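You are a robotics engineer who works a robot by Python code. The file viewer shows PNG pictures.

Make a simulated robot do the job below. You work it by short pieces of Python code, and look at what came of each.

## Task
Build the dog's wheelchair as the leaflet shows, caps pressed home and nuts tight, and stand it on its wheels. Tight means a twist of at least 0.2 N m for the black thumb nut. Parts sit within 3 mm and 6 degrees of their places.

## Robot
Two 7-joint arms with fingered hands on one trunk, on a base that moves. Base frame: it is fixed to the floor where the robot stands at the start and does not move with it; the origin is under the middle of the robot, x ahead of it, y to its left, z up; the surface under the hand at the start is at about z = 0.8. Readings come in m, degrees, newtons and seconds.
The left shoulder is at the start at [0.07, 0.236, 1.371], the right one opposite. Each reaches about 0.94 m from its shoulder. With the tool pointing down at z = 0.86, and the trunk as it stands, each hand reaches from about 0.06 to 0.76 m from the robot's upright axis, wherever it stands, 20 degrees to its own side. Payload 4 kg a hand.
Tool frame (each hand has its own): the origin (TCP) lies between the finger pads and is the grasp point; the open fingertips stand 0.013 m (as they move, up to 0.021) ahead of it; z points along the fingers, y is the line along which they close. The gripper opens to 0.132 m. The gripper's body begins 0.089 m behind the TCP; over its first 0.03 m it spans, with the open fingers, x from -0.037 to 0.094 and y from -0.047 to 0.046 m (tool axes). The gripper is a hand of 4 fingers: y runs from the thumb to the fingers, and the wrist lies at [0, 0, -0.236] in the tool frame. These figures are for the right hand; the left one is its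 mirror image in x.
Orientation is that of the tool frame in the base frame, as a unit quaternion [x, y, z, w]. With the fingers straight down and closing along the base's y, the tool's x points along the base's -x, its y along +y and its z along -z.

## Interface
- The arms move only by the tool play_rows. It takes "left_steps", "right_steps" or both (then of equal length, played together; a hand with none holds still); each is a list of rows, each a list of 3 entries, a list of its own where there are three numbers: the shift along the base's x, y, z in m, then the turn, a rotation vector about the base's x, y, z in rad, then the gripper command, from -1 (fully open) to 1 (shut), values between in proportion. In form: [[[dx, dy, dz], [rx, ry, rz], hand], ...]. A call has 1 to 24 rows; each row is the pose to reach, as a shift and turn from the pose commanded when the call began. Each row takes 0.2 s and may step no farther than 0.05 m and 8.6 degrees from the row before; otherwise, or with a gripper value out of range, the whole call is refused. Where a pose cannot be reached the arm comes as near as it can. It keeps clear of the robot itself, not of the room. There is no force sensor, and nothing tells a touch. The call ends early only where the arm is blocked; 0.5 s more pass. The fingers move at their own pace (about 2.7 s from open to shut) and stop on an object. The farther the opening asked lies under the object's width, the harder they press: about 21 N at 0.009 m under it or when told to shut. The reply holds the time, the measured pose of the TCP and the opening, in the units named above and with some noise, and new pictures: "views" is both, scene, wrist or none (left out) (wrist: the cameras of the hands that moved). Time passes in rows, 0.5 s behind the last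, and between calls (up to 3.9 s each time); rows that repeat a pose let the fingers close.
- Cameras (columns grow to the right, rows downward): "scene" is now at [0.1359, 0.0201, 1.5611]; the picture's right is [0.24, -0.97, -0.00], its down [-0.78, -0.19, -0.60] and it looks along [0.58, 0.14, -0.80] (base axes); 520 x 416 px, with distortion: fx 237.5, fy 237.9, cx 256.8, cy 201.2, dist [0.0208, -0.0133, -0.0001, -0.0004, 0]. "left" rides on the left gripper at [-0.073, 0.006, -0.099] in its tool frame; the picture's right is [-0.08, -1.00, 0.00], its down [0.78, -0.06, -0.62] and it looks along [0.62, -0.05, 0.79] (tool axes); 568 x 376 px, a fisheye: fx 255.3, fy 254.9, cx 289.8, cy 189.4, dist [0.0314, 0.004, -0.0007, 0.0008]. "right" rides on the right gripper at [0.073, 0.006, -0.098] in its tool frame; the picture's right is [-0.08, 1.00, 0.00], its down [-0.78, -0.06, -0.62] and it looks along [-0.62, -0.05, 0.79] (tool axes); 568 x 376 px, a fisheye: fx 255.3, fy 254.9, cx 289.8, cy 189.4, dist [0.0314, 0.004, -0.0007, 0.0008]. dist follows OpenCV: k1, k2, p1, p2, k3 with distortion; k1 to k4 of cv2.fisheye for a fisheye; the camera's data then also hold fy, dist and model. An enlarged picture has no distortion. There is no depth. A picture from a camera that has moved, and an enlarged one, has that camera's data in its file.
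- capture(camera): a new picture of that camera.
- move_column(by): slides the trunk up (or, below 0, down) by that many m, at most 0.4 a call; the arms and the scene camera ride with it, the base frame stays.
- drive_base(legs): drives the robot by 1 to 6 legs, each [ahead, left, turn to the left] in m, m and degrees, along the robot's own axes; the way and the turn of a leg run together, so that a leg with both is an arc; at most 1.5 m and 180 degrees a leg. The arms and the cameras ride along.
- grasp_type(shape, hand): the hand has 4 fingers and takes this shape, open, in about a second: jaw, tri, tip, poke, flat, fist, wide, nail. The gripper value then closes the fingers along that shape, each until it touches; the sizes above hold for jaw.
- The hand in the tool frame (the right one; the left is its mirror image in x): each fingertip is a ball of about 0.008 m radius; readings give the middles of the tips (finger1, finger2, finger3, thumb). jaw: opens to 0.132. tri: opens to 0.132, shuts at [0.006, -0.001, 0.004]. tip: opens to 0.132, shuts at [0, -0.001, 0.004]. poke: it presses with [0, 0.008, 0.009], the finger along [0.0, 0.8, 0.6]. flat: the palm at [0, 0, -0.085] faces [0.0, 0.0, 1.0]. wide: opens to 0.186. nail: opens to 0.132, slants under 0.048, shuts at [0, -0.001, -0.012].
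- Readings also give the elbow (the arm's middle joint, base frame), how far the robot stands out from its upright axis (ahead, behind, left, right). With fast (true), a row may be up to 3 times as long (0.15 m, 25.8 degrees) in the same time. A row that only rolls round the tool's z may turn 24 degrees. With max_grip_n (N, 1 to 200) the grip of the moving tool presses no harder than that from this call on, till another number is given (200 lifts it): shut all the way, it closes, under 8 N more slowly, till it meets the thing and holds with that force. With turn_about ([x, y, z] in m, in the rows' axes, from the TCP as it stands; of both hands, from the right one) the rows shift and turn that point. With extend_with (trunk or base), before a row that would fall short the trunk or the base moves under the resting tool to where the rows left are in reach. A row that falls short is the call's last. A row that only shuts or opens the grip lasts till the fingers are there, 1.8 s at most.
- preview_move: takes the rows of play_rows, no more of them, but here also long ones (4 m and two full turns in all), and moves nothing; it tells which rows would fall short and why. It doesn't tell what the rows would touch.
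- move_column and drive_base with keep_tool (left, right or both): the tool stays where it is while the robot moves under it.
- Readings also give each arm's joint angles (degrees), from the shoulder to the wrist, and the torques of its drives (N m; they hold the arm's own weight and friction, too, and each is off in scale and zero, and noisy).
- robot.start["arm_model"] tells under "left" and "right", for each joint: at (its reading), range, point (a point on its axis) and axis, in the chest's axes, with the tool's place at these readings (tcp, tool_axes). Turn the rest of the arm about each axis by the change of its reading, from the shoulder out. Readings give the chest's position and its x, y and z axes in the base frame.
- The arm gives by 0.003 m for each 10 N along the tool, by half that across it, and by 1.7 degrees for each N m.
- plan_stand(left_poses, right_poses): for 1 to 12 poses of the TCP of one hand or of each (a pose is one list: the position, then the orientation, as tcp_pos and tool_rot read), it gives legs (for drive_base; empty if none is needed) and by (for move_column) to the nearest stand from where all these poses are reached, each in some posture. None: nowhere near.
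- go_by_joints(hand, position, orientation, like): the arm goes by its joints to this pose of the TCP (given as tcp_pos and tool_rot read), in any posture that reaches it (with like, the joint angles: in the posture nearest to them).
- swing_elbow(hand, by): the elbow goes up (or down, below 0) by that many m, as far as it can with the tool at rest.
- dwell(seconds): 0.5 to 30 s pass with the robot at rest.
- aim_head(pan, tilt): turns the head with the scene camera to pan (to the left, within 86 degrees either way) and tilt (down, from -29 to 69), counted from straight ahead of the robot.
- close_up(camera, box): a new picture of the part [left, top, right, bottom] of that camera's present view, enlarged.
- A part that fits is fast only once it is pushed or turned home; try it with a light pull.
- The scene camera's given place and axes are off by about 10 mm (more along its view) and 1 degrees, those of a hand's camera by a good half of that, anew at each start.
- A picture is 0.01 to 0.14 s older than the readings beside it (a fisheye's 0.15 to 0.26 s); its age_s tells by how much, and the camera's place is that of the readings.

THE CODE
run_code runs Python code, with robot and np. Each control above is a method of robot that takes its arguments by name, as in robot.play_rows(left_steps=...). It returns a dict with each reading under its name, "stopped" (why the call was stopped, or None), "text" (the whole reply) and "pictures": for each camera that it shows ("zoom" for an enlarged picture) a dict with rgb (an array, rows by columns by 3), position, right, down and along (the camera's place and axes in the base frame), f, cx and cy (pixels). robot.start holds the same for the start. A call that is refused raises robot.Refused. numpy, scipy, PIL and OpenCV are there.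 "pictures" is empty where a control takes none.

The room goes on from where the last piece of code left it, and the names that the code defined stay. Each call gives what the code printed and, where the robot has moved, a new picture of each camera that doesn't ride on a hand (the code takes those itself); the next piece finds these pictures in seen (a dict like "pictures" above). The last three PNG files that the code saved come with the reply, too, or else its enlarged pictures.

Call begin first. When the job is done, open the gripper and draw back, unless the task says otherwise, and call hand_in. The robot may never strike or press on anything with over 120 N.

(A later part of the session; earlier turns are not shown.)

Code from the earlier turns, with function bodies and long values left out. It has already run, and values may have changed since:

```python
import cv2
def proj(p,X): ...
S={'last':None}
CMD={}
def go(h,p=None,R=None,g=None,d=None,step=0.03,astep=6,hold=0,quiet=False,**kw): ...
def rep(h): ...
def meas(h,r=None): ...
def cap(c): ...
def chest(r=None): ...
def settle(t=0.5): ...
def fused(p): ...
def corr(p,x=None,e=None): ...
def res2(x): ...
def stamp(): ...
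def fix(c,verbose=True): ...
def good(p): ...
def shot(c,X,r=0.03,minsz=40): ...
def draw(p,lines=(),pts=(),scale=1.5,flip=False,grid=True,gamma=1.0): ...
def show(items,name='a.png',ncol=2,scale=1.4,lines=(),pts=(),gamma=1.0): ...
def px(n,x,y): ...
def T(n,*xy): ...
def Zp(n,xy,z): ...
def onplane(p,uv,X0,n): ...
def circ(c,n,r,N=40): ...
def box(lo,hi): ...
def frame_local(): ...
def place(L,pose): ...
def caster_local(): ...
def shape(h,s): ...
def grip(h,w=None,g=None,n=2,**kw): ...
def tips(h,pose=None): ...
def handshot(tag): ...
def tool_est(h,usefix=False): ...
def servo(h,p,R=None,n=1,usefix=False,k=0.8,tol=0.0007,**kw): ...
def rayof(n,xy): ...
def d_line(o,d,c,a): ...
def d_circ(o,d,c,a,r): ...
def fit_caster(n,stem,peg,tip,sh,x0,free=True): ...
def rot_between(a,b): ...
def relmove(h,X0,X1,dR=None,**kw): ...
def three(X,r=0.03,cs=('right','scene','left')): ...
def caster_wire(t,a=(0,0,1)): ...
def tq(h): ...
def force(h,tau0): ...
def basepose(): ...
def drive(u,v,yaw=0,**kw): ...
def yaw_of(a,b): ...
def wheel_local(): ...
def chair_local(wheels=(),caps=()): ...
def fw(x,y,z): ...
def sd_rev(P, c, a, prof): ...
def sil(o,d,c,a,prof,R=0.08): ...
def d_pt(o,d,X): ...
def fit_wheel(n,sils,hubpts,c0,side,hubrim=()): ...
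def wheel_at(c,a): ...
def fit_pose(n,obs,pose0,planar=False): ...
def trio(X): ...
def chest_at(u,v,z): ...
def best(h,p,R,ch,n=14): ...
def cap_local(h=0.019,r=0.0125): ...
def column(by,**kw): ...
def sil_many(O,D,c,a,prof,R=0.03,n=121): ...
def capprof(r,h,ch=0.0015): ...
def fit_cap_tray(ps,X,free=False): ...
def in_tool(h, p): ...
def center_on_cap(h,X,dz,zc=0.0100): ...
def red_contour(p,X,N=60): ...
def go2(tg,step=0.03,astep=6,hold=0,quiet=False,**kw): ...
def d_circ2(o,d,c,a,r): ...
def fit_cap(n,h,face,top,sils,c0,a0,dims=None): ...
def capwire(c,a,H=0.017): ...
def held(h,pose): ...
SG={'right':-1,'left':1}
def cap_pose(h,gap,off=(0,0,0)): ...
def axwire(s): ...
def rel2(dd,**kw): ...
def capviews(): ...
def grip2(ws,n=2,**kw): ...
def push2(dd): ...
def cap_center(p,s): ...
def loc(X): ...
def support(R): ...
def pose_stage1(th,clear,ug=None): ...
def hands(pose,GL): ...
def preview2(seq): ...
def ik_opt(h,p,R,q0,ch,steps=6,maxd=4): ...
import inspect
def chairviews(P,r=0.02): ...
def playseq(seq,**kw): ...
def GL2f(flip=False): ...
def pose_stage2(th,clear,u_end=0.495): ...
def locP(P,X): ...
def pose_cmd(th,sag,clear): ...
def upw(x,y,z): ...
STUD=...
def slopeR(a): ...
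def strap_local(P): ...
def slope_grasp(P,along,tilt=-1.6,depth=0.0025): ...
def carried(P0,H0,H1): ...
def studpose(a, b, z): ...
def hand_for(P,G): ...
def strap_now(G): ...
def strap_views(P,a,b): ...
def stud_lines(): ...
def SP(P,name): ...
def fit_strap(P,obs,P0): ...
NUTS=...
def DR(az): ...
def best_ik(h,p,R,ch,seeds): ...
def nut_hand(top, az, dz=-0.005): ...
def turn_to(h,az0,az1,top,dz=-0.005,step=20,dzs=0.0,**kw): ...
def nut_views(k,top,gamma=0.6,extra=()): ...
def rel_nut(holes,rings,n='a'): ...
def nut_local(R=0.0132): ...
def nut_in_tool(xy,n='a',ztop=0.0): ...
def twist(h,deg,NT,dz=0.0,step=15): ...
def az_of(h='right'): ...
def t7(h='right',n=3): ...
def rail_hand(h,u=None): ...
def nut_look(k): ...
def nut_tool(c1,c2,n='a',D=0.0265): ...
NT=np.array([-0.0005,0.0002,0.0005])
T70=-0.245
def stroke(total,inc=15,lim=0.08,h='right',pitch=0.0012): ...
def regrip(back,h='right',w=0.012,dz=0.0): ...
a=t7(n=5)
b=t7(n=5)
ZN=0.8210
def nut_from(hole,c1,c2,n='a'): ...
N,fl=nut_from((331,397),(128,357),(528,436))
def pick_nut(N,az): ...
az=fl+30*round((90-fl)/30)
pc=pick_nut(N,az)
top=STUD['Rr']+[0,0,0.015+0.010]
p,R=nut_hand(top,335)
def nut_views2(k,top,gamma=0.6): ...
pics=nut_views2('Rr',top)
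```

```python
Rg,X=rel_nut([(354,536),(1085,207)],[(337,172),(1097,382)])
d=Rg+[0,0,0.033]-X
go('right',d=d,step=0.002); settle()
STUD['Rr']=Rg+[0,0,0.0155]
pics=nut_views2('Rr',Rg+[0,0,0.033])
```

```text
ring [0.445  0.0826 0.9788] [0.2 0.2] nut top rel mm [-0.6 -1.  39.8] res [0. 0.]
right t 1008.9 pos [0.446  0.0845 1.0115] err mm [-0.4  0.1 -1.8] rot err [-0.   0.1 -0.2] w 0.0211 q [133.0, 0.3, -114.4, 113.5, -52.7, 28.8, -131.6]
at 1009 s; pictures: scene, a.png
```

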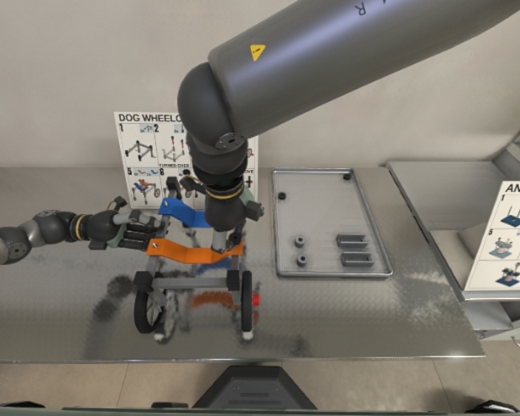

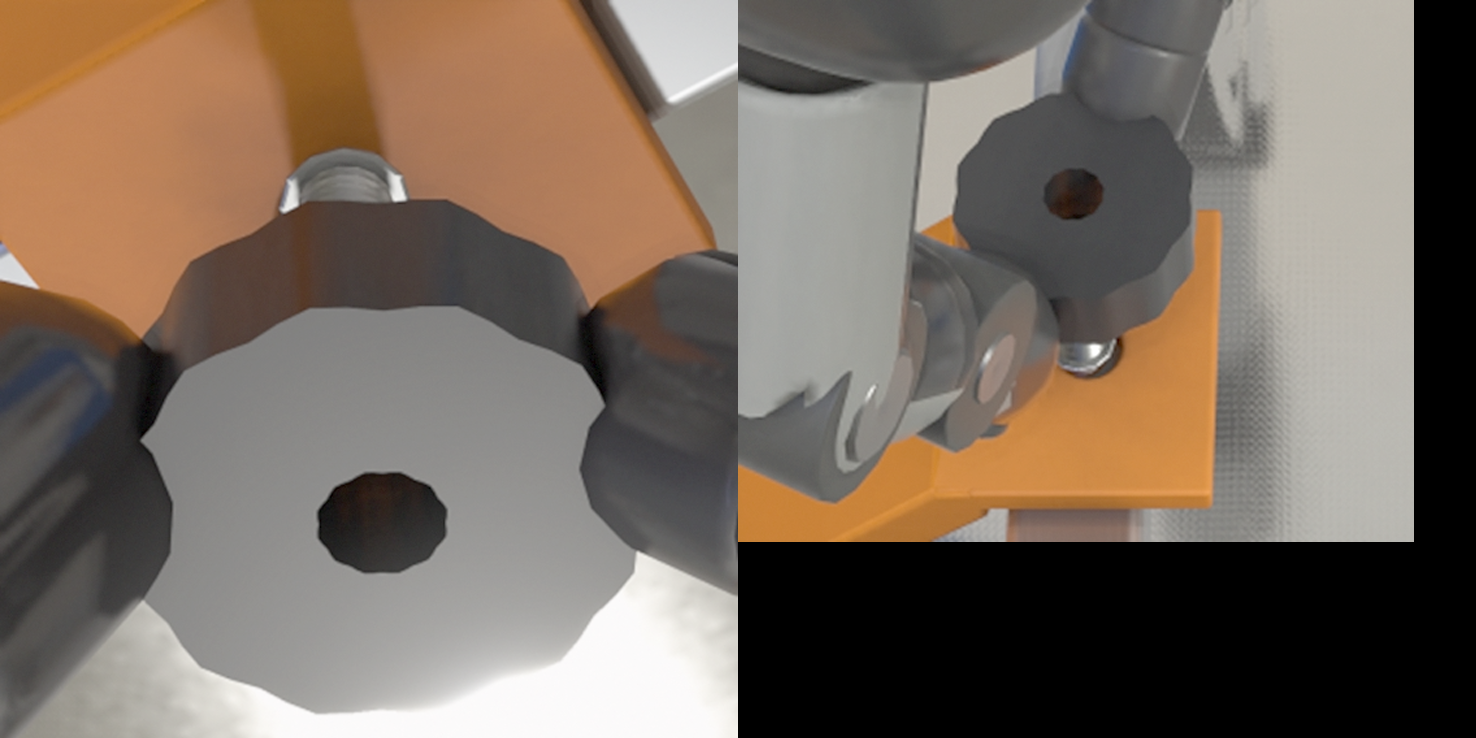

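```python
Rg,X=rel_nut([(382,522),(1074,194)],[(345,204),(1086,348)])
def seat_nut(d,maxn=10):
    tau=tq('right'); z0=CMD['right'][0][2]
    for i in range(maxn):
        go('right',d=[d[0]*(i==0),d[1]*(i==0),-0.002 if i<6 else -0.0015],step=0.002,quiet=True); settle()
        f=force('right',tau); print(i,round((z0-CMD['right'][0][2])*1000,1),f.round(1))
        if f[2]<-2.8: break
seat_nut(0.7*(Rg-X),11)
fix('scene',False); pics=nut_look('Rr')
```

```text
ring [0.4447 0.0826 0.9794] [0.1 0.1] nut top rel mm [ 1.3 -0.4 32.2] res [0. 0.]
0 2.0 [-0.2 -0.2 -0.4]
1 4.0 [-0.9 -0.  -0.6]
2 6.0 [-1.1 -0.1 -0.1]
3 8.0 [-0.1 -0.2 -0.4]
4 10.0 [-0.4  0.1 -0.8]
5 12.0 [-0.3 -0.1 -0.4]
6 13.5 [-1. -1.  2.]
7 15.0 [ 0.1  0.2 -1.6]
8 16.5 [ 0.9  0.6 -5.3]
at 1019 s; pictures: scene, a.png
```

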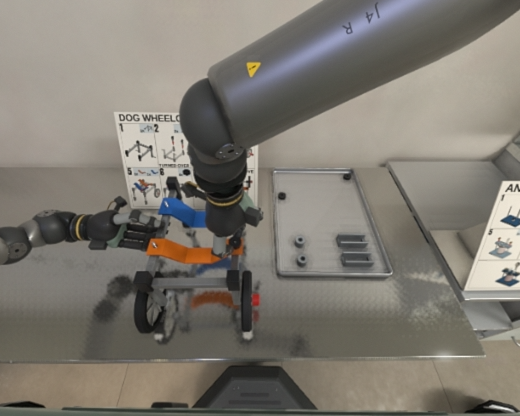

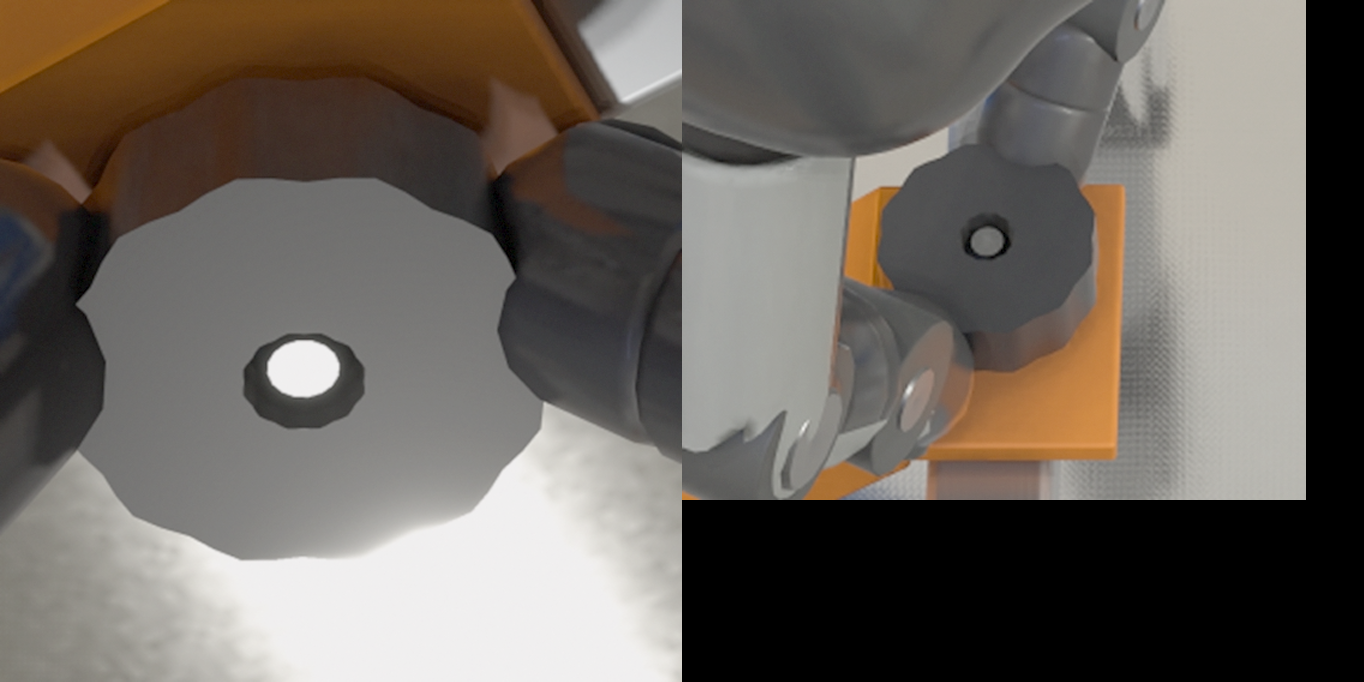

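```python
NT=nut_in_tool((304,381),ztop=0.0); print(NT)
def stroke(total,inc=15,lim=0.08,h='right',pitch=0.001):
    done=0; log=[]
    while done<total-1e-6:
        d=min(inc,total-done); r=twist(h,d,NT,dz=-pitch*d/360,step=7.5); done+=d; v=tq(h)[6]-T70
        if abs(v)>0.06: v=t7(h,n=2).mean()-T70
        log.append(round(float(v),2))
        if r.get('bad') or abs(v)>lim: print('az',round(az_of(h)),log,'STOP'); return done,True
    print('az',round(az_of(h)),log,'w',S['last'][h+'_gripper_width'],'tipz',tips(h)[[1,3],2].round(4)); return done,False
T70=t7(n=4).mean(); print(T70)
tot,stop=stroke(120,inc=20)
regrip(120,dz=0.0012); NT=np.array([NT[0],0.0002,0.0005])
d,stop=stroke(120,inc=20); tot+=d
fix('scene',False); pics=nut_look('Rr'); print(tot)
```

```text
[-0.0028  0.0011 -0.    ]
-0.25
az 215 [0.04, 0.02, 0.02, -0.02, 0.05, 0.03] w 0.0212 tipz [0.9937 0.9932]
az 215 [0.06, 0.03, 0.0, -0.04, 0.04, 0.06] w 0.0223 tipz [0.9905 0.992 ]
240
at 1041 s; pictures: scene, a.png
```

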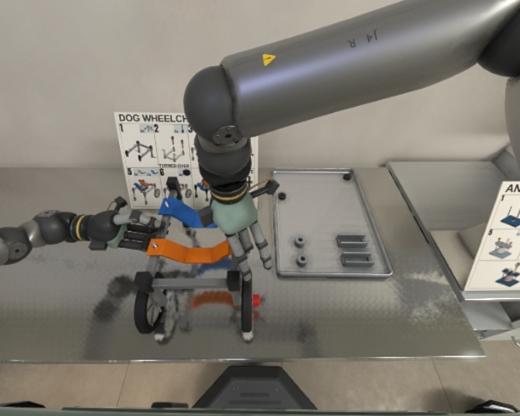

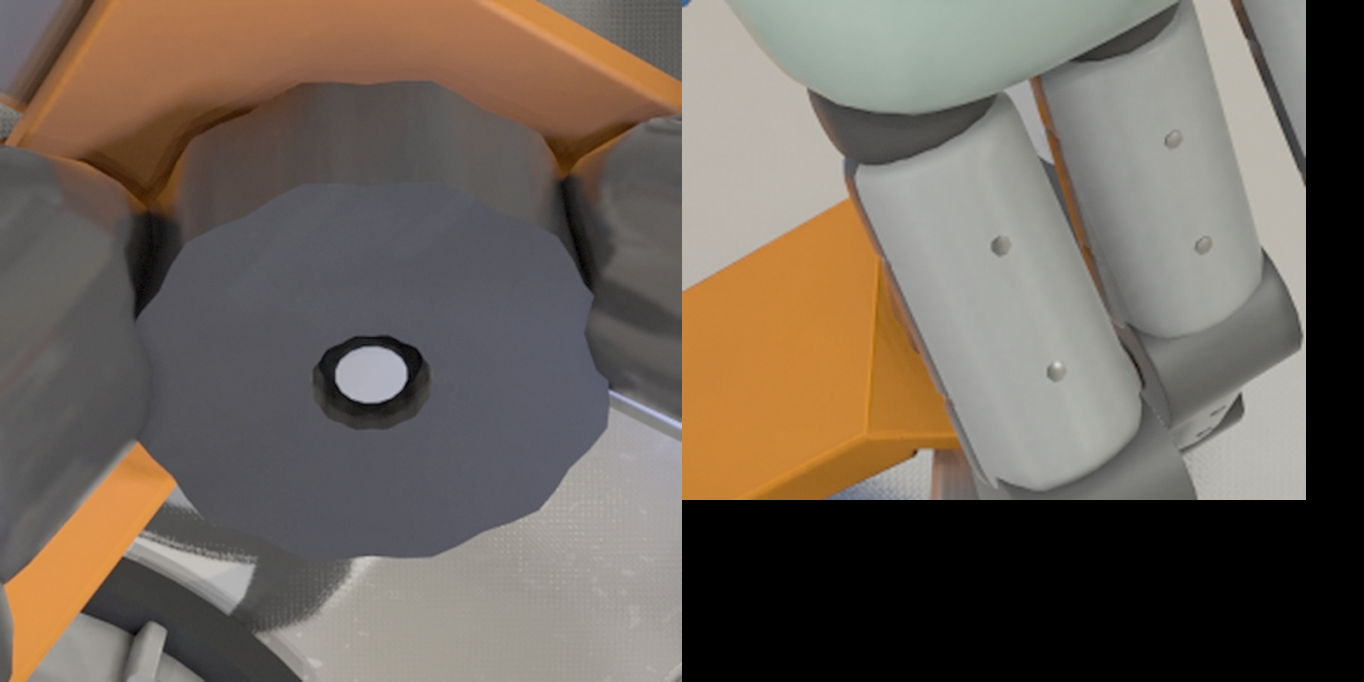

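```python
c,ang=nut_tool((135,322),(609,428),D=0.0272); print(c,ang,nut_in_tool((372,382),ztop=0.0))
tp,tR=pics[0]['tool']; print(tp+tR.apply(c), CMD['right'][0], np.array(S['last']['right_fingertips']).round(4))
```

```text
[-0.0018  0.0012 -0.0014] 110.13329349095326 [-0.0033  0.0008  0.    ]
[0.4444 0.0826 0.9972] [0.4463 0.08   0.9974] [[ 0.0239  0.0787  0.0045]
 [-0.0002  0.0181  0.0059]
 [-0.0225  0.0774  0.0033]
 [ 0.0001 -0.0195  0.003 ]]
at 1041 s; pictures: none, as the robot has not moved
```

```python
def regrip(back,h='right',w=0.012,dz=0.0,shift=(0,0,0)):
    grip2({h:0.037},n=2); go(h,d=np.array([0,0,0.003])+CMD[h][1].apply(shift),quiet=True)
    twist(h,-back,NT,step=20); go(h,d=[0,0,-0.003+dz],quiet=True)
    grip2({h:0.029},n=1); grip2({h:w},n=3); settle()
NT=np.array([0,0.0003,0.0])
regrip(120,shift=(-0.0017,0.0006,-0.0014))
d,stop=stroke(120,inc=20); tot+=d
while not stop and tot<830:
    regrip(120); d,stop=stroke(120,inc=20); tot+=d
print(tot,stop)
fix('scene',False); pics=nut_look('Rr')
```

```text
az 215 [0.05, -0.04, 0.05, 0.04, 0.01, 0.04] w 0.0215 tipz [0.9922 0.9926]
az 215 [0.03, -0.02, 0.01, -0.01, 0.04, 0.05] w 0.0213 tipz [0.9929 0.9914]
az 215 [0.05, 0.02, 0.04, 0.03, 0.02, 0.04] w 0.0244 tipz [0.9916 0.992 ]
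az 215 [0.0, 0.0, -0.06, -0.05, 0.06, 0.14] STOP
720 True
at 1099 s; pictures: scene, a.png
```

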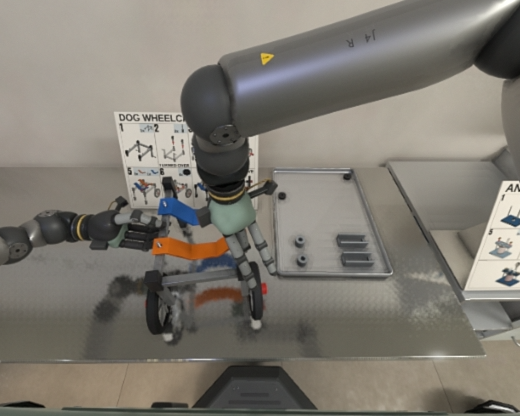

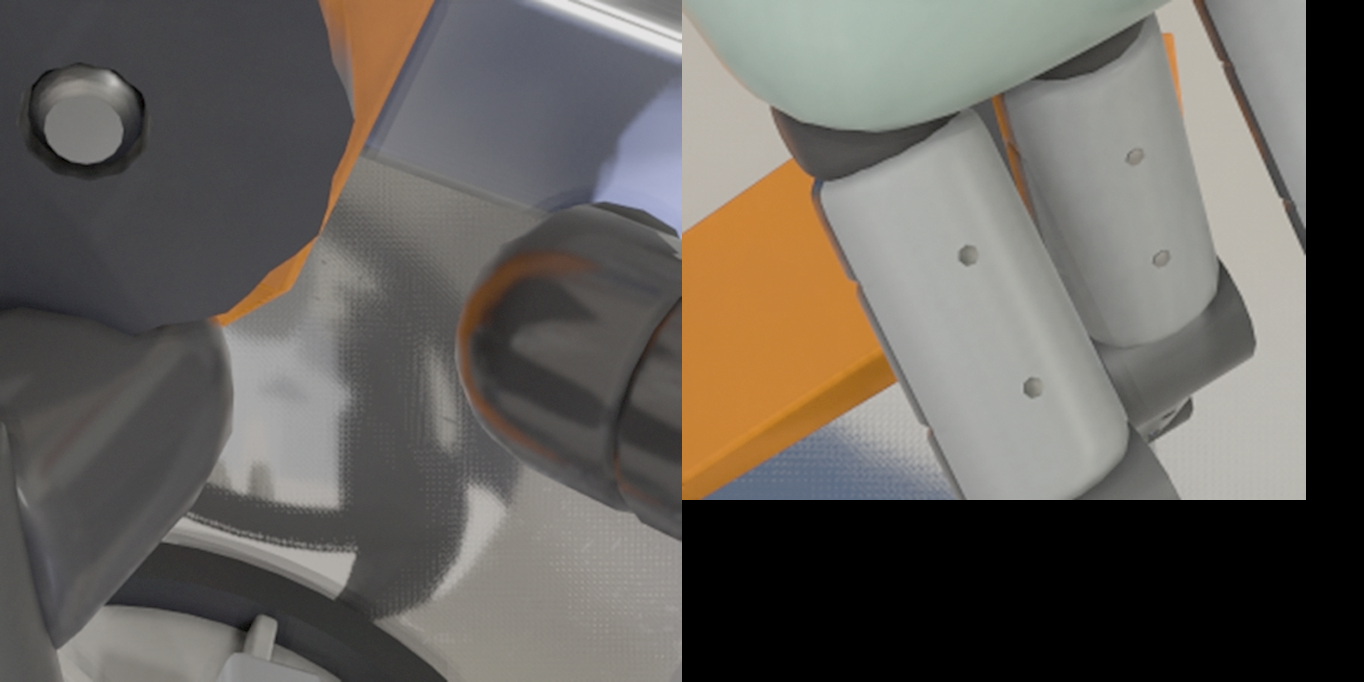

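```python
for h in SG: rep(h); print(np.array(S['last'][h+'_fingertips']).round(4).tolist(), tips(h).round(4).tolist())
pics=[shot('scene',[upw(-0.26,0.1,0),upw(0.06,0.14,0.2),upw(0.06,-0.16,0.2),upw(-0.26,-0.1,0)],0.01),good(cap('right')),good(cap('left')),shot('scene',[[0.38,0.06,0.99]],0.05)]
show(pics,'a.png',2,1.6,gamma=0.8)
```

```text
right t 1099.0 pos [0.4438 0.0863 0.9955] err mm [-1.   5.2 -1.9] rot err [0.6 0.1 0.5] w 0.0136 q [118.6, 3.9, -104.0, 109.6, -69.1, 24.8, -19.3]
[[0.0227, 0.1012, -0.0114], [0.0008, 0.0145, 0.0044], [-0.0231, 0.1035, -0.0121], [-0.0001, -0.0165, 0.0039]] [[0.375, 0.0093, 1.0103], [0.4324, 0.0772, 0.9916], [0.3466, 0.0453, 1.0115], [0.4571, 0.0959, 0.991]]
left t 1099.0 pos [0.4947 0.2559 0.9708] err mm [ 0.2 -2.9  1.9] rot err [-0.2  0.2  0.1] w 0.0142 q [90.2, 75.5, -133.2, 102.2, 19.4, 62.5, -114.1]
[[-0.0234, 0.0127, 0.005], [-0.0003, 0.0134, 0.0057], [0.0231, 0.0143, 0.0039], [-0.0006, -0.0149, 0.0024]] [[0.5182, 0.2521, 0.9578], [0.4951, 0.2509, 0.9571], [0.4716, 0.2522, 0.9564], [0.4954, 0.2528, 0.9856]]
at 1099 s; pictures: a.png
```

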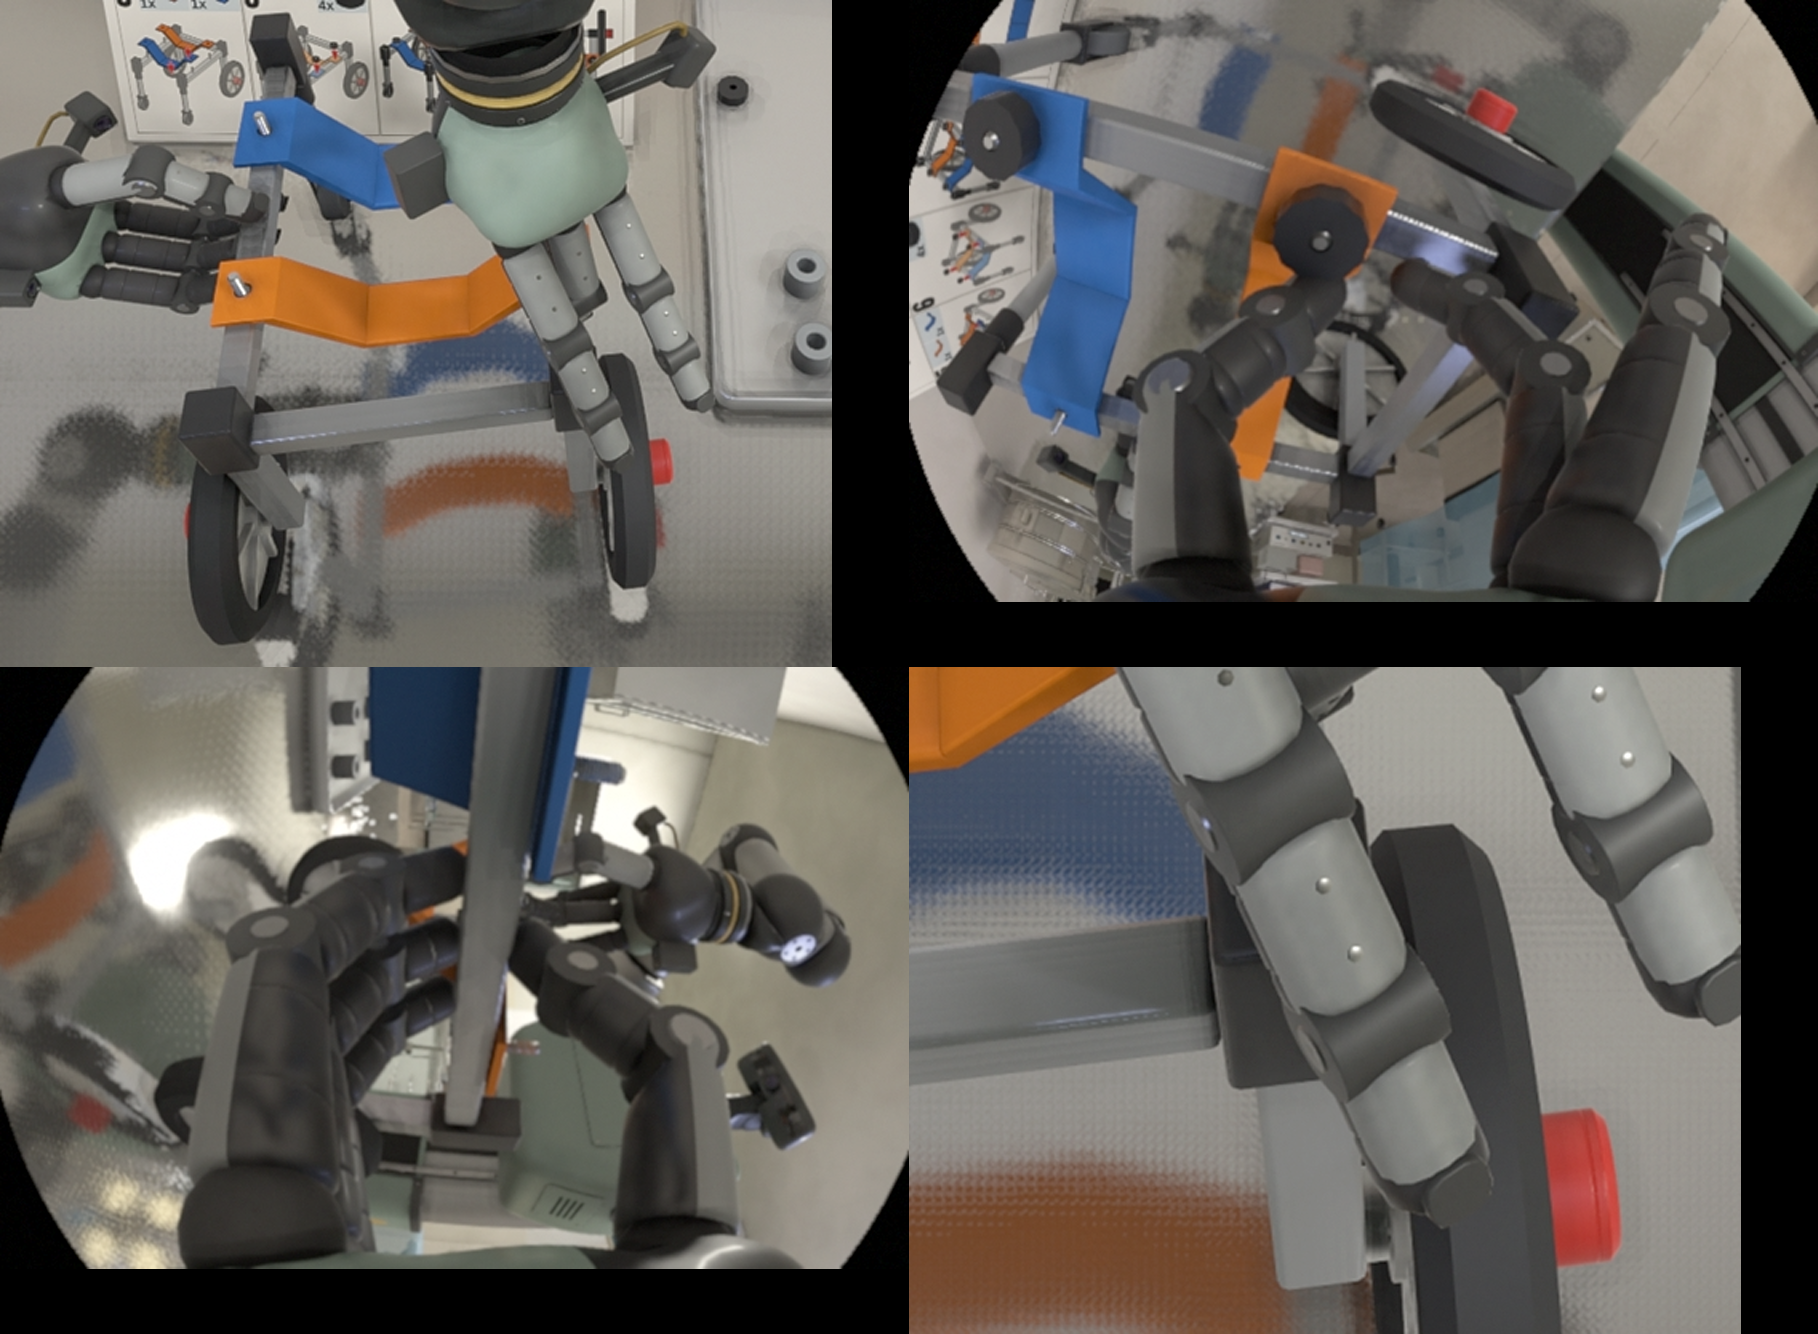

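```python
pm,Rm=meas('right')
go('right',pm+[-0.001,0.003,0.002],step=0.003,quiet=True)
go('right',d=[0,0.002,0.02],step=0.005,quiet=True)
go('right',d=[0,0,0.04],step=0.02,quiet=True)
grip2({'left':0.018},n=2); grip2({'left':0.04},n=2); settle()
twist('right',-55,NT,step=20); grip2({'right':0.037},n=2)
go('right',d=[0.04,-0.12,0],step=0.03); settle()
fix('scene',False)
pics=[shot('scene',[upw(-0.26,0.1,0),upw(0.06,0.14,0.2),upw(0.06,-0.16,0.2),upw(-0.26,-0.1,0)],0.01),shot('scene',[[0.445,0.075,0.99]],0.035),shot('scene',[[0.56,0.095,0.99]],0.035),shot('scene',[[0.44,0.245,0.99]],0.035),shot('scene',[[0.55,0.262,0.99]],0.035),shot('scene',[[0.385,0.03,0.862]],0.04)]
show(pics,'a.png',3,1.25,gamma=0.8)
```

```text
right t 1108.3 pos [ 0.4819 -0.0267  1.0548] err mm [-0.7  1.9 -2.7] rot err [-0.2  0.2 -0.2] w 0.0373 q [135.3, 17.0, -117.1, 116.4, -62.3, 33.7, -83.6]
at 1109 s; pictures: scene, a.png
```

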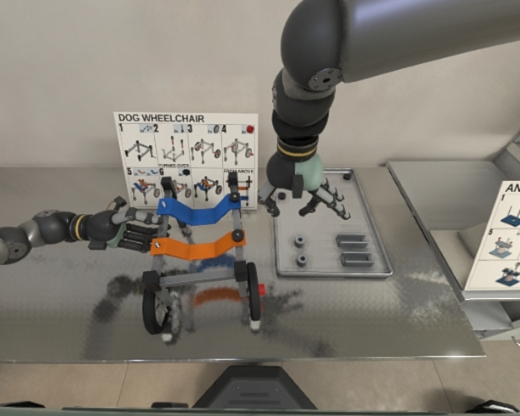

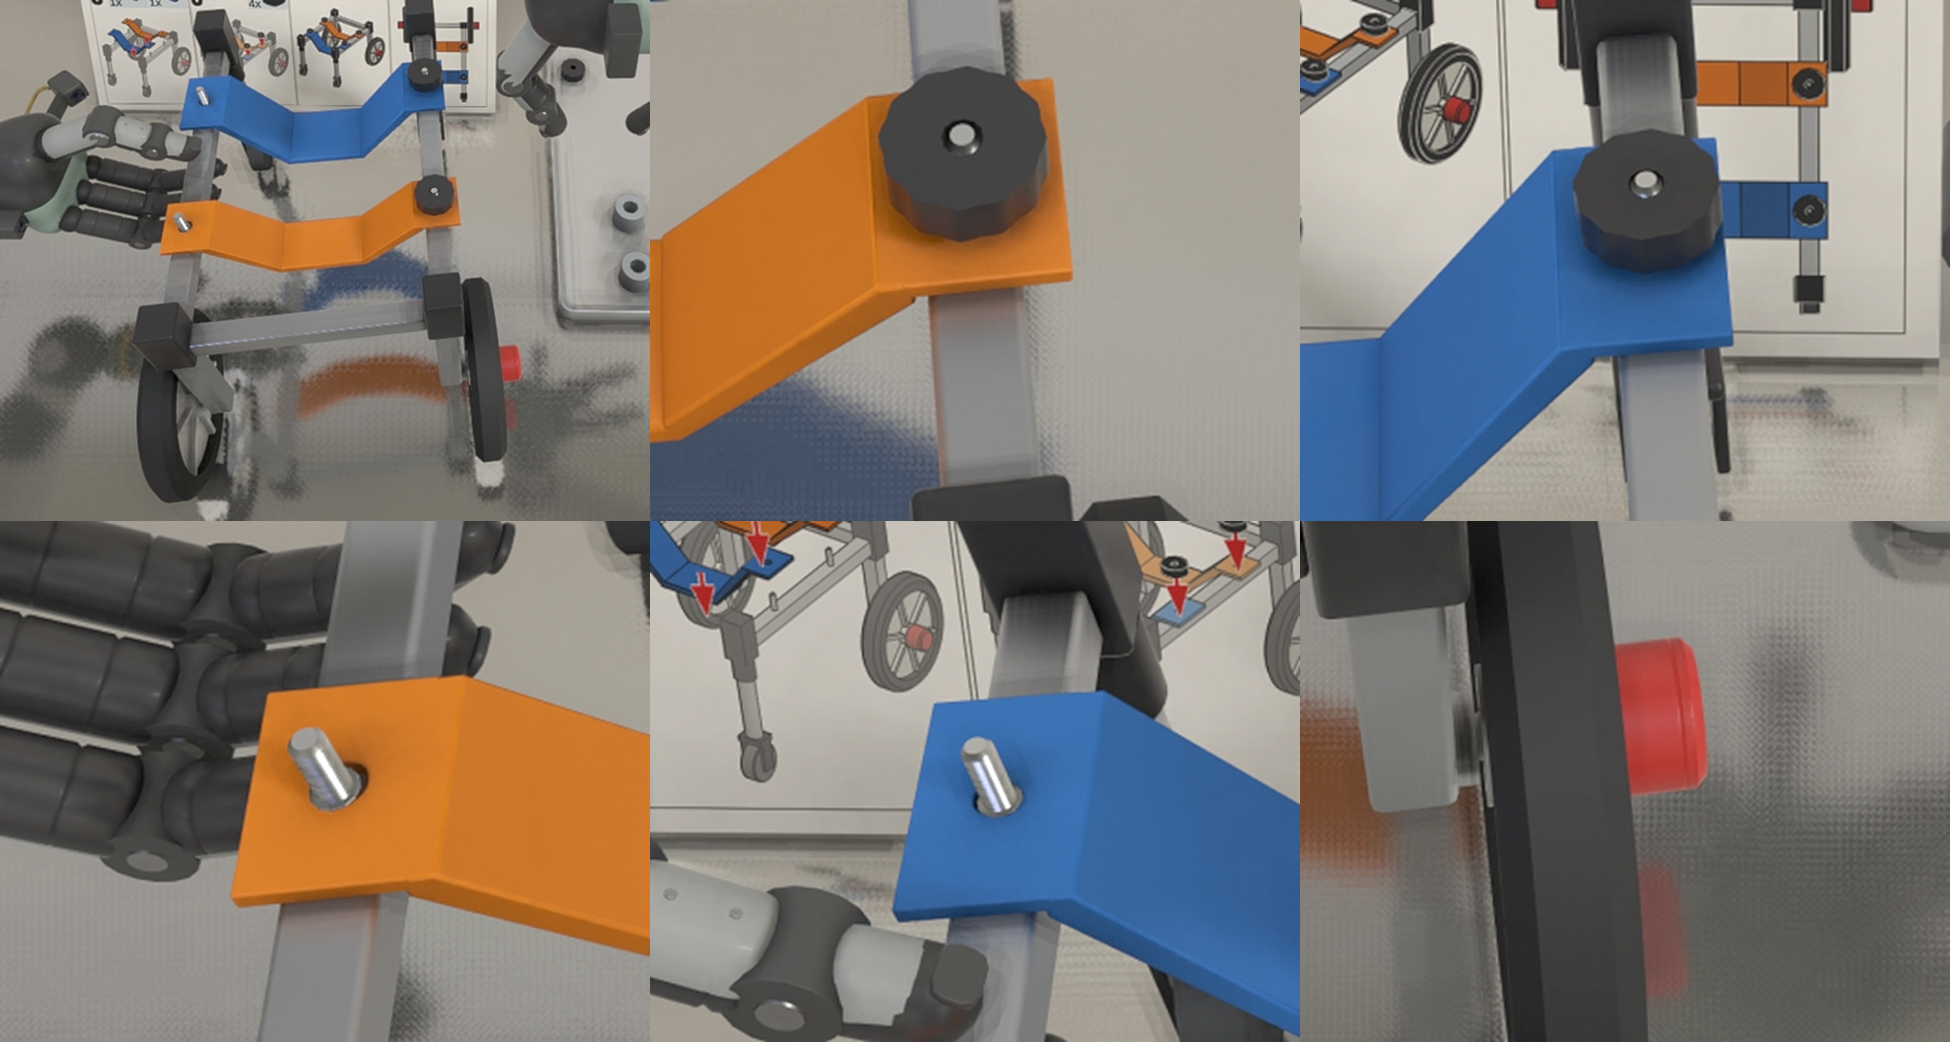

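```python
for k,xy in (('Rr',(962,134)),('Rf',(1646,180)),('Lr',(304,741)),('Lf',(973,747))): STUD[k]=Zp('a',xy,0.9964); print(k,STUD[k])
YAW=np.degrees(np.arctan2(*(STUD['Rf']+STUD['Lf']-STUD['Rr']-STUD['Lr'])[1::-1])); print(YAW)
p,R=rail_hand('left')
servo('left',p,R,n=1,step=0.005,astep=2)
tl=tq('left'); grip2({'left':0.019},n=2); grip2({'left':0.0},n=3); settle(); rep('left'); print(force('left',tl).round(1),tips('left').round(4))
from scipy import ndimage as ndi
def rectify(p,c,half=0.02,res=0.0001):
    g=np.arange(-half,half+1e-9,res); U,V=np.meshgrid(g,g,indexing='ij'); X=np.c_[c[0]+U.ravel(),c[1]+V.ravel(),np.full(U.size,c[2])]
    uv=proj(p,X).astype(np.float32).reshape(*U.shape,2); return cv2.remap(p['rgb'],uv[...,0],uv[...,1],cv2.INTER_LINEAR,borderMode=cv2.BORDER_REPLICATE),g
def find_bore(p,c,rng=0.008):
    im,g=rectify(p,c); I=np.log(im.astype(np.float32).max(2)+8); k=np.arange(-70,71)*0.0001; rr=np.hypot(*np.meshgrid(k,k))
    ring=lambda a,b:((rr>=a)&(rr<=b)).astype(np.float32)/((rr>=a)&(rr<=b)).sum()
    f=lambda K,J=I:cv2.filter2D(J,-1,K)
    mo=f(ring(0.0038,0.0068)); sd=np.sqrt(np.maximum(f(ring(0.0038,0.0068),I*I)-mo*mo,0))
    G=np.hypot(cv2.Sobel(cv2.GaussianBlur(I,(0,0),1),cv2.CV_32F,1,0),cv2.Sobel(cv2.GaussianBlur(I,(0,0),1),cv2.CV_32F,0,1))
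    sc=f(ring(0.0030,0.0036),np.minimum(G,0.6))-2*f(ring(0.0040,0.0068),np.minimum(G,0.6))
    m=np.abs(g)<=rng; s=sc[np.ix_(m,m)]; i,j=np.unravel_index(np.argmax(s),s.shape)
    return np.array([c[0]+g[m][i],c[1]+g[m][j],c[2]]),float(s[i,j]),im
def nut_seen(k,h='right',ztop=0.9957):
    c=np.array([STUD[k][0],STUD[k][1],ztop]); p=shot(h,[c],0.024); X,sc,im=find_bore(p,c); tp,tR=p['tool']
    return X,tR.inv().apply(X-tp),sc,p
az0=335+round(YAW)
top=np.array([*STUD['Rr'][:2],0.9957]); p,R=nut_hand(top+[0,0,0.05],az_of(),dz=-0.004); go('right',p,R,quiet=True)
twist('right',az_of()-az0,NT,step=20)
p,R=nut_hand(top+[0,0,0.016],az0,dz=-0.004); go('right',p,R,step=0.01); settle()
X,xt,sc,pp=nut_seen('Rr'); print(X,xt,sc)
show([pp],'a.png',1,1.2,lines=[circ(X,(0,0,1),0.0033),circ(X,(0,0,1),0.0135)],gamma=0.6)
```

```text
Rr [0.4634 0.0779 0.9964]
Rf [0.5729 0.0915 0.9964]
Lr [0.4419 0.2467 0.9964]
Lf [0.5516 0.2608 0.9964]
7.178099391060006
left servo [0.4932 0.2579 0.9689] err [ 0.5 -0.1 -0.7] [0.09 0.02 0.15] q [  86.8   80.3 -128.6  106.8   16.1   56.5 -116.8]
left t 1115.9 pos [0.4939 0.2577 0.9683] err mm [ 0.7 -0.2 -0.6] rot err [0.1 0.1 0.2] w 0.0123 q [86.8, 80.3, -128.6, 106.8, 16.0, 56.5, -116.8]
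[-0.2  2.4 -0. ] [[0.5171 0.2563 0.955 ]
 [0.4947 0.2538 0.9548]
 [0.472  0.2499 0.955 ]
 [0.494  0.2536 0.9831]]
right t 1119.8 pos [0.4619 0.0782 1.0059] err mm [-1.3  0.2 -5.8] rot err [-0.5  0.3 -0.2] w 0.0373 q [136.2, -0.9, -120.1, 112.5, -46.5, 30.6, -139.2]
[0.4623 0.0787 0.9957] [0.0007 0.0011 0.0123] 0.488619327545166
at 1120 s; pictures: scene, a.png
```

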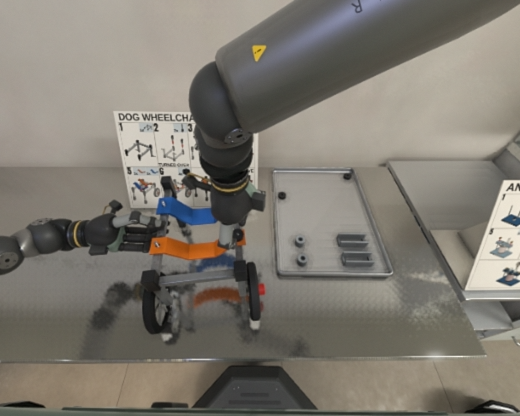

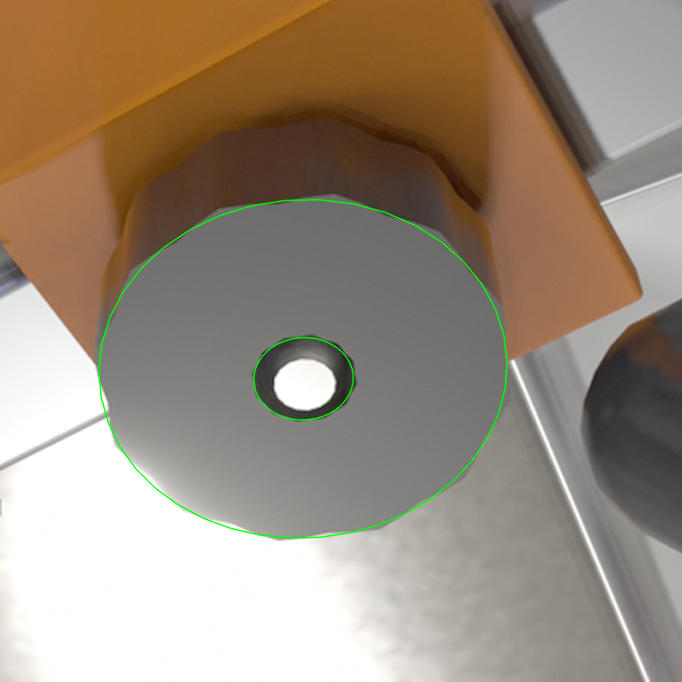

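```python
for i in range(3):
    settle(); rep('right'); print(chest()[0], S['last']['right_elbow'], tq('right').round(1))
go('right',d=[0,0,0.002]); settle(); rep('right')
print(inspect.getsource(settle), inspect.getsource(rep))
```

```text
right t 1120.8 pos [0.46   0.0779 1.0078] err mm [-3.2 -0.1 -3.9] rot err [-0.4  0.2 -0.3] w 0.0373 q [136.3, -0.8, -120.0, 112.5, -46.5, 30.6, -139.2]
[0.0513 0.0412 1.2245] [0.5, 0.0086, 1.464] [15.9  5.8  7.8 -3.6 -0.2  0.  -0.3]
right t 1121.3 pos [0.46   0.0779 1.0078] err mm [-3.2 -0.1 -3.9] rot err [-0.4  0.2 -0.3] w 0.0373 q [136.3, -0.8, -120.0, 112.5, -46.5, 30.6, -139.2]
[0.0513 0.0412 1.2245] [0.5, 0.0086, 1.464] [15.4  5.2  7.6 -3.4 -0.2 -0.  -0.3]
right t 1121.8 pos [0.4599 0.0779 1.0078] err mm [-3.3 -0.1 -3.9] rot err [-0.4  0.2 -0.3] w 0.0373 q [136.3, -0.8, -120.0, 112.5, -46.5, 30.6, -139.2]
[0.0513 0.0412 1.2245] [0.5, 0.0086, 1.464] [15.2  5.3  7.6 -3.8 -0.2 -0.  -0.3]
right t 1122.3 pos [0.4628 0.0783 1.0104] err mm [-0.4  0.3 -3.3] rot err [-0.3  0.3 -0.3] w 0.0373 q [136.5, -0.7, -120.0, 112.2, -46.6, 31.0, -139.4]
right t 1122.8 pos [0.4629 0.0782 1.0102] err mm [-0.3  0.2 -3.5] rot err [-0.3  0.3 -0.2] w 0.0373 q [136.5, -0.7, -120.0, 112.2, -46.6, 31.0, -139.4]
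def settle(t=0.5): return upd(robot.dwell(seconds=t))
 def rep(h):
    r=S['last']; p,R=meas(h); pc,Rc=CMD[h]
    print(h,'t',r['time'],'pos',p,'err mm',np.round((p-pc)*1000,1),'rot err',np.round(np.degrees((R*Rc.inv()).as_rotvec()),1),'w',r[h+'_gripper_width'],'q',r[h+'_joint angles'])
at 1123 s; pictures: scene
```

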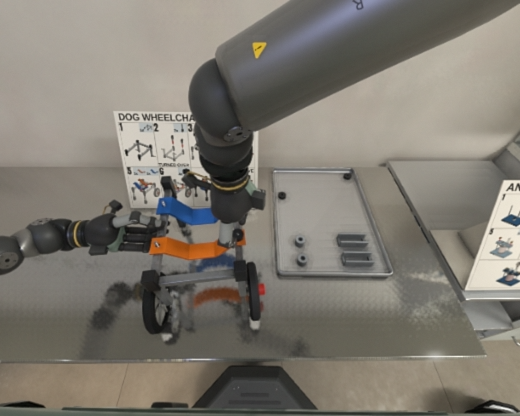

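```python
a,b=Zp('a',(335,194),0.9957),Zp('a',(278,541),0.9957); fl=(np.degrees(np.arctan2(*(b-a)[1::-1]))+15)%30; print('flats',fl)
ZTOP=0.9957
def centre(k,h='right',zoff=0.0,n=3,tol=0.0006):
    for i in range(n):
        settle(); X,xt,sc,pp=nut_seen(k,h,ZTOP)
        if sc<0.12: print('bore not found',sc); return None,pp
        tp,tR=pp['tool']; d=X-(tp+tR.apply([0,0.0002,0.0]))+[0,0,zoff]
        if np.linalg.norm(d[:2])<tol and abs(d[2])<0.001: break
        go(h,d=d*(1 if i==0 else 0.8),step=0.005,quiet=True)
    STUD[k][:2]=X[:2]; return xt,pp
def close_on(k,h='right',w=0.012):
    grip2({h:0.029},n=1); grip2({h:w},n=3); settle(); X,xt,sc,pp=nut_seen(k,h,ZTOP)
    print(' closed: nut in tool mm',(xt*1000).round(1),'sc',round(sc,2),'w',S['last'][h+'_gripper_width']); return xt,pp
def open_back(back,h='right'):
    grip2({h:0.037},n=2); go(h,d=[0,0,0.003],quiet=True); twist(h,-back,NT,step=20)
az0=fl+30*round((345-fl)/30); print(az0)
twist('right',az_of()-az0,NT,step=10)
xt,pp=centre('Rr',zoff=0.005,n=1); xt,pp=centre('Rr'); print(xt)
xt,p1=close_on('Rr'); NT=xt.copy()
T70=t7(n=3).mean(); print(T70)
d,stop=stroke(90,inc=15); tot=d
settle(); X,xt,sc,p2=nut_seen('Rr'); print(X,xt,sc)
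show([pp,p1,p2],'a.png',3,0.9,gamma=0.6)
```

```text
flats 14.454084923819238
344.4540849238192
[-0.0004  0.0002  0.0009]
 closed: nut in tool mm [-1.3  0.2  1.6] sc 0.45 w 0.0206
-0.16
az 314 [-0.06, -0.14] STOP
[0.471  0.0721 0.9957] [0.001  0.01   0.0016] 0.05388420820236206
at 1136 s; pictures: scene, a.png
```

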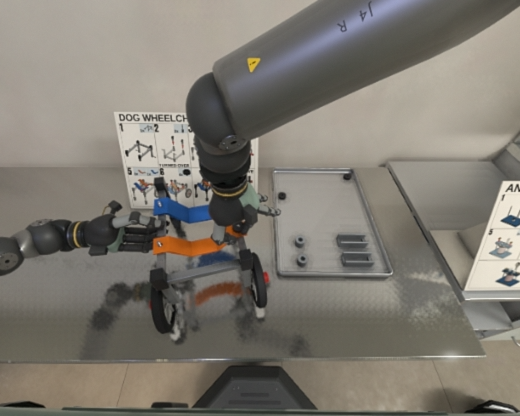

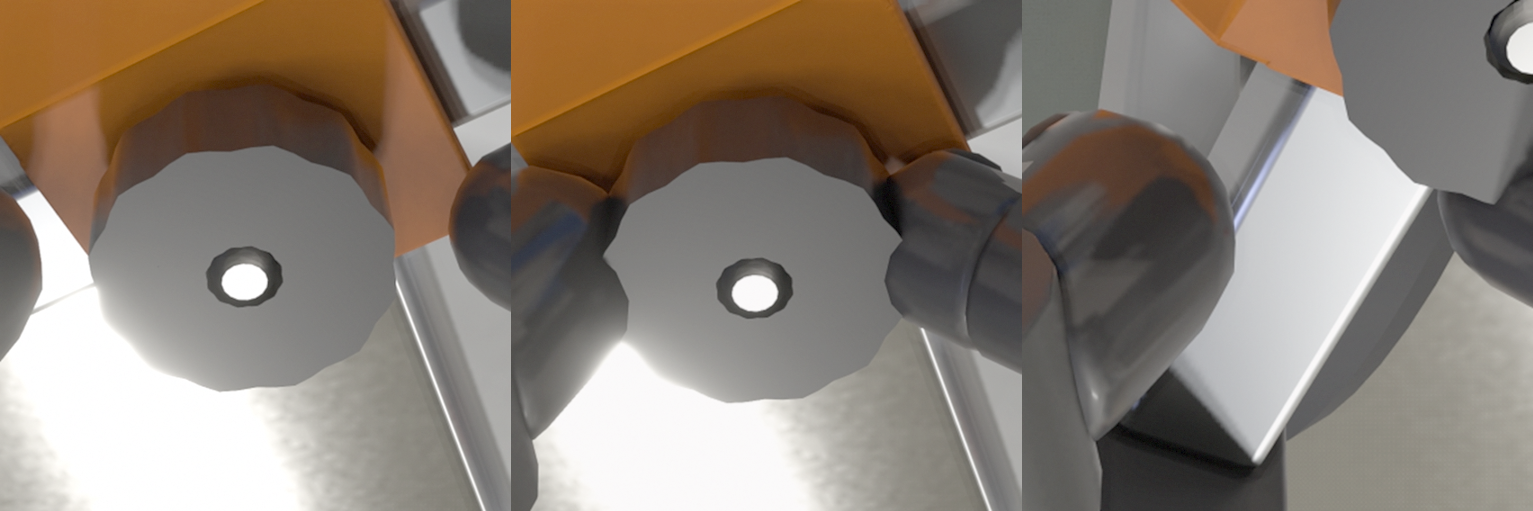

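```python
for h in SG: rep(h); print(np.array(S['last'][h+'_fingertips']).round(4).tolist(), tips(h).round(4).tolist())
print(tq('right').round(2))
pics=[shot('scene',[upw(-0.26,0.1,0),upw(0.06,0.14,0.2),upw(0.06,-0.16,0.2),upw(-0.26,-0.1,0)],0.01),good(cap('right')),shot('left',[[0.55,0.06,1.0]],0.08)]
show(pics,'a.png',2,1.4,gamma=0.8)
```

```text
right t 1135.7 pos [0.4638 0.0774 0.9966] err mm [-0.4 -1.  -2.4] rot err [-0.4  0.1  0.1] w 0.012 q [132.1, -0.8, -118.2, 111.2, -51.1, 28.9, -113.7]
[[0.0229, 0.1016, -0.0118], [-0.0001, 0.0174, 0.0054], [-0.0231, 0.0967, -0.0079], [-0.0004, -0.0158, 0.0024]] [[0.551, 0.0215, 1.0127], [0.476, 0.0647, 0.992], [0.5148, -0.0074, 1.0089], [0.4525, 0.0883, 0.9935]]
left t 1135.7 pos [0.4947 0.2612 0.9691] err mm [1.5 3.3 0.2] rot err [0.1 0.2 0.5] w 0.0118 q [85.6, 80.3, -127.7, 106.5, 16.2, 56.4, -116.9]
[[-0.0229, 0.0121, 0.0046], [-0.0001, 0.013, 0.005], [0.0227, 0.013, 0.0056], [0.0005, -0.015, 0.0032]] [[0.5179, 0.2604, 0.9567], [0.4954, 0.257, 0.9558], [0.4729, 0.2533, 0.9559], [0.4948, 0.2572, 0.9839]]
[16.36  5.57  8.1  -4.28 -0.07 -0.57 -0.31]
at 1136 s; pictures: a.png
```

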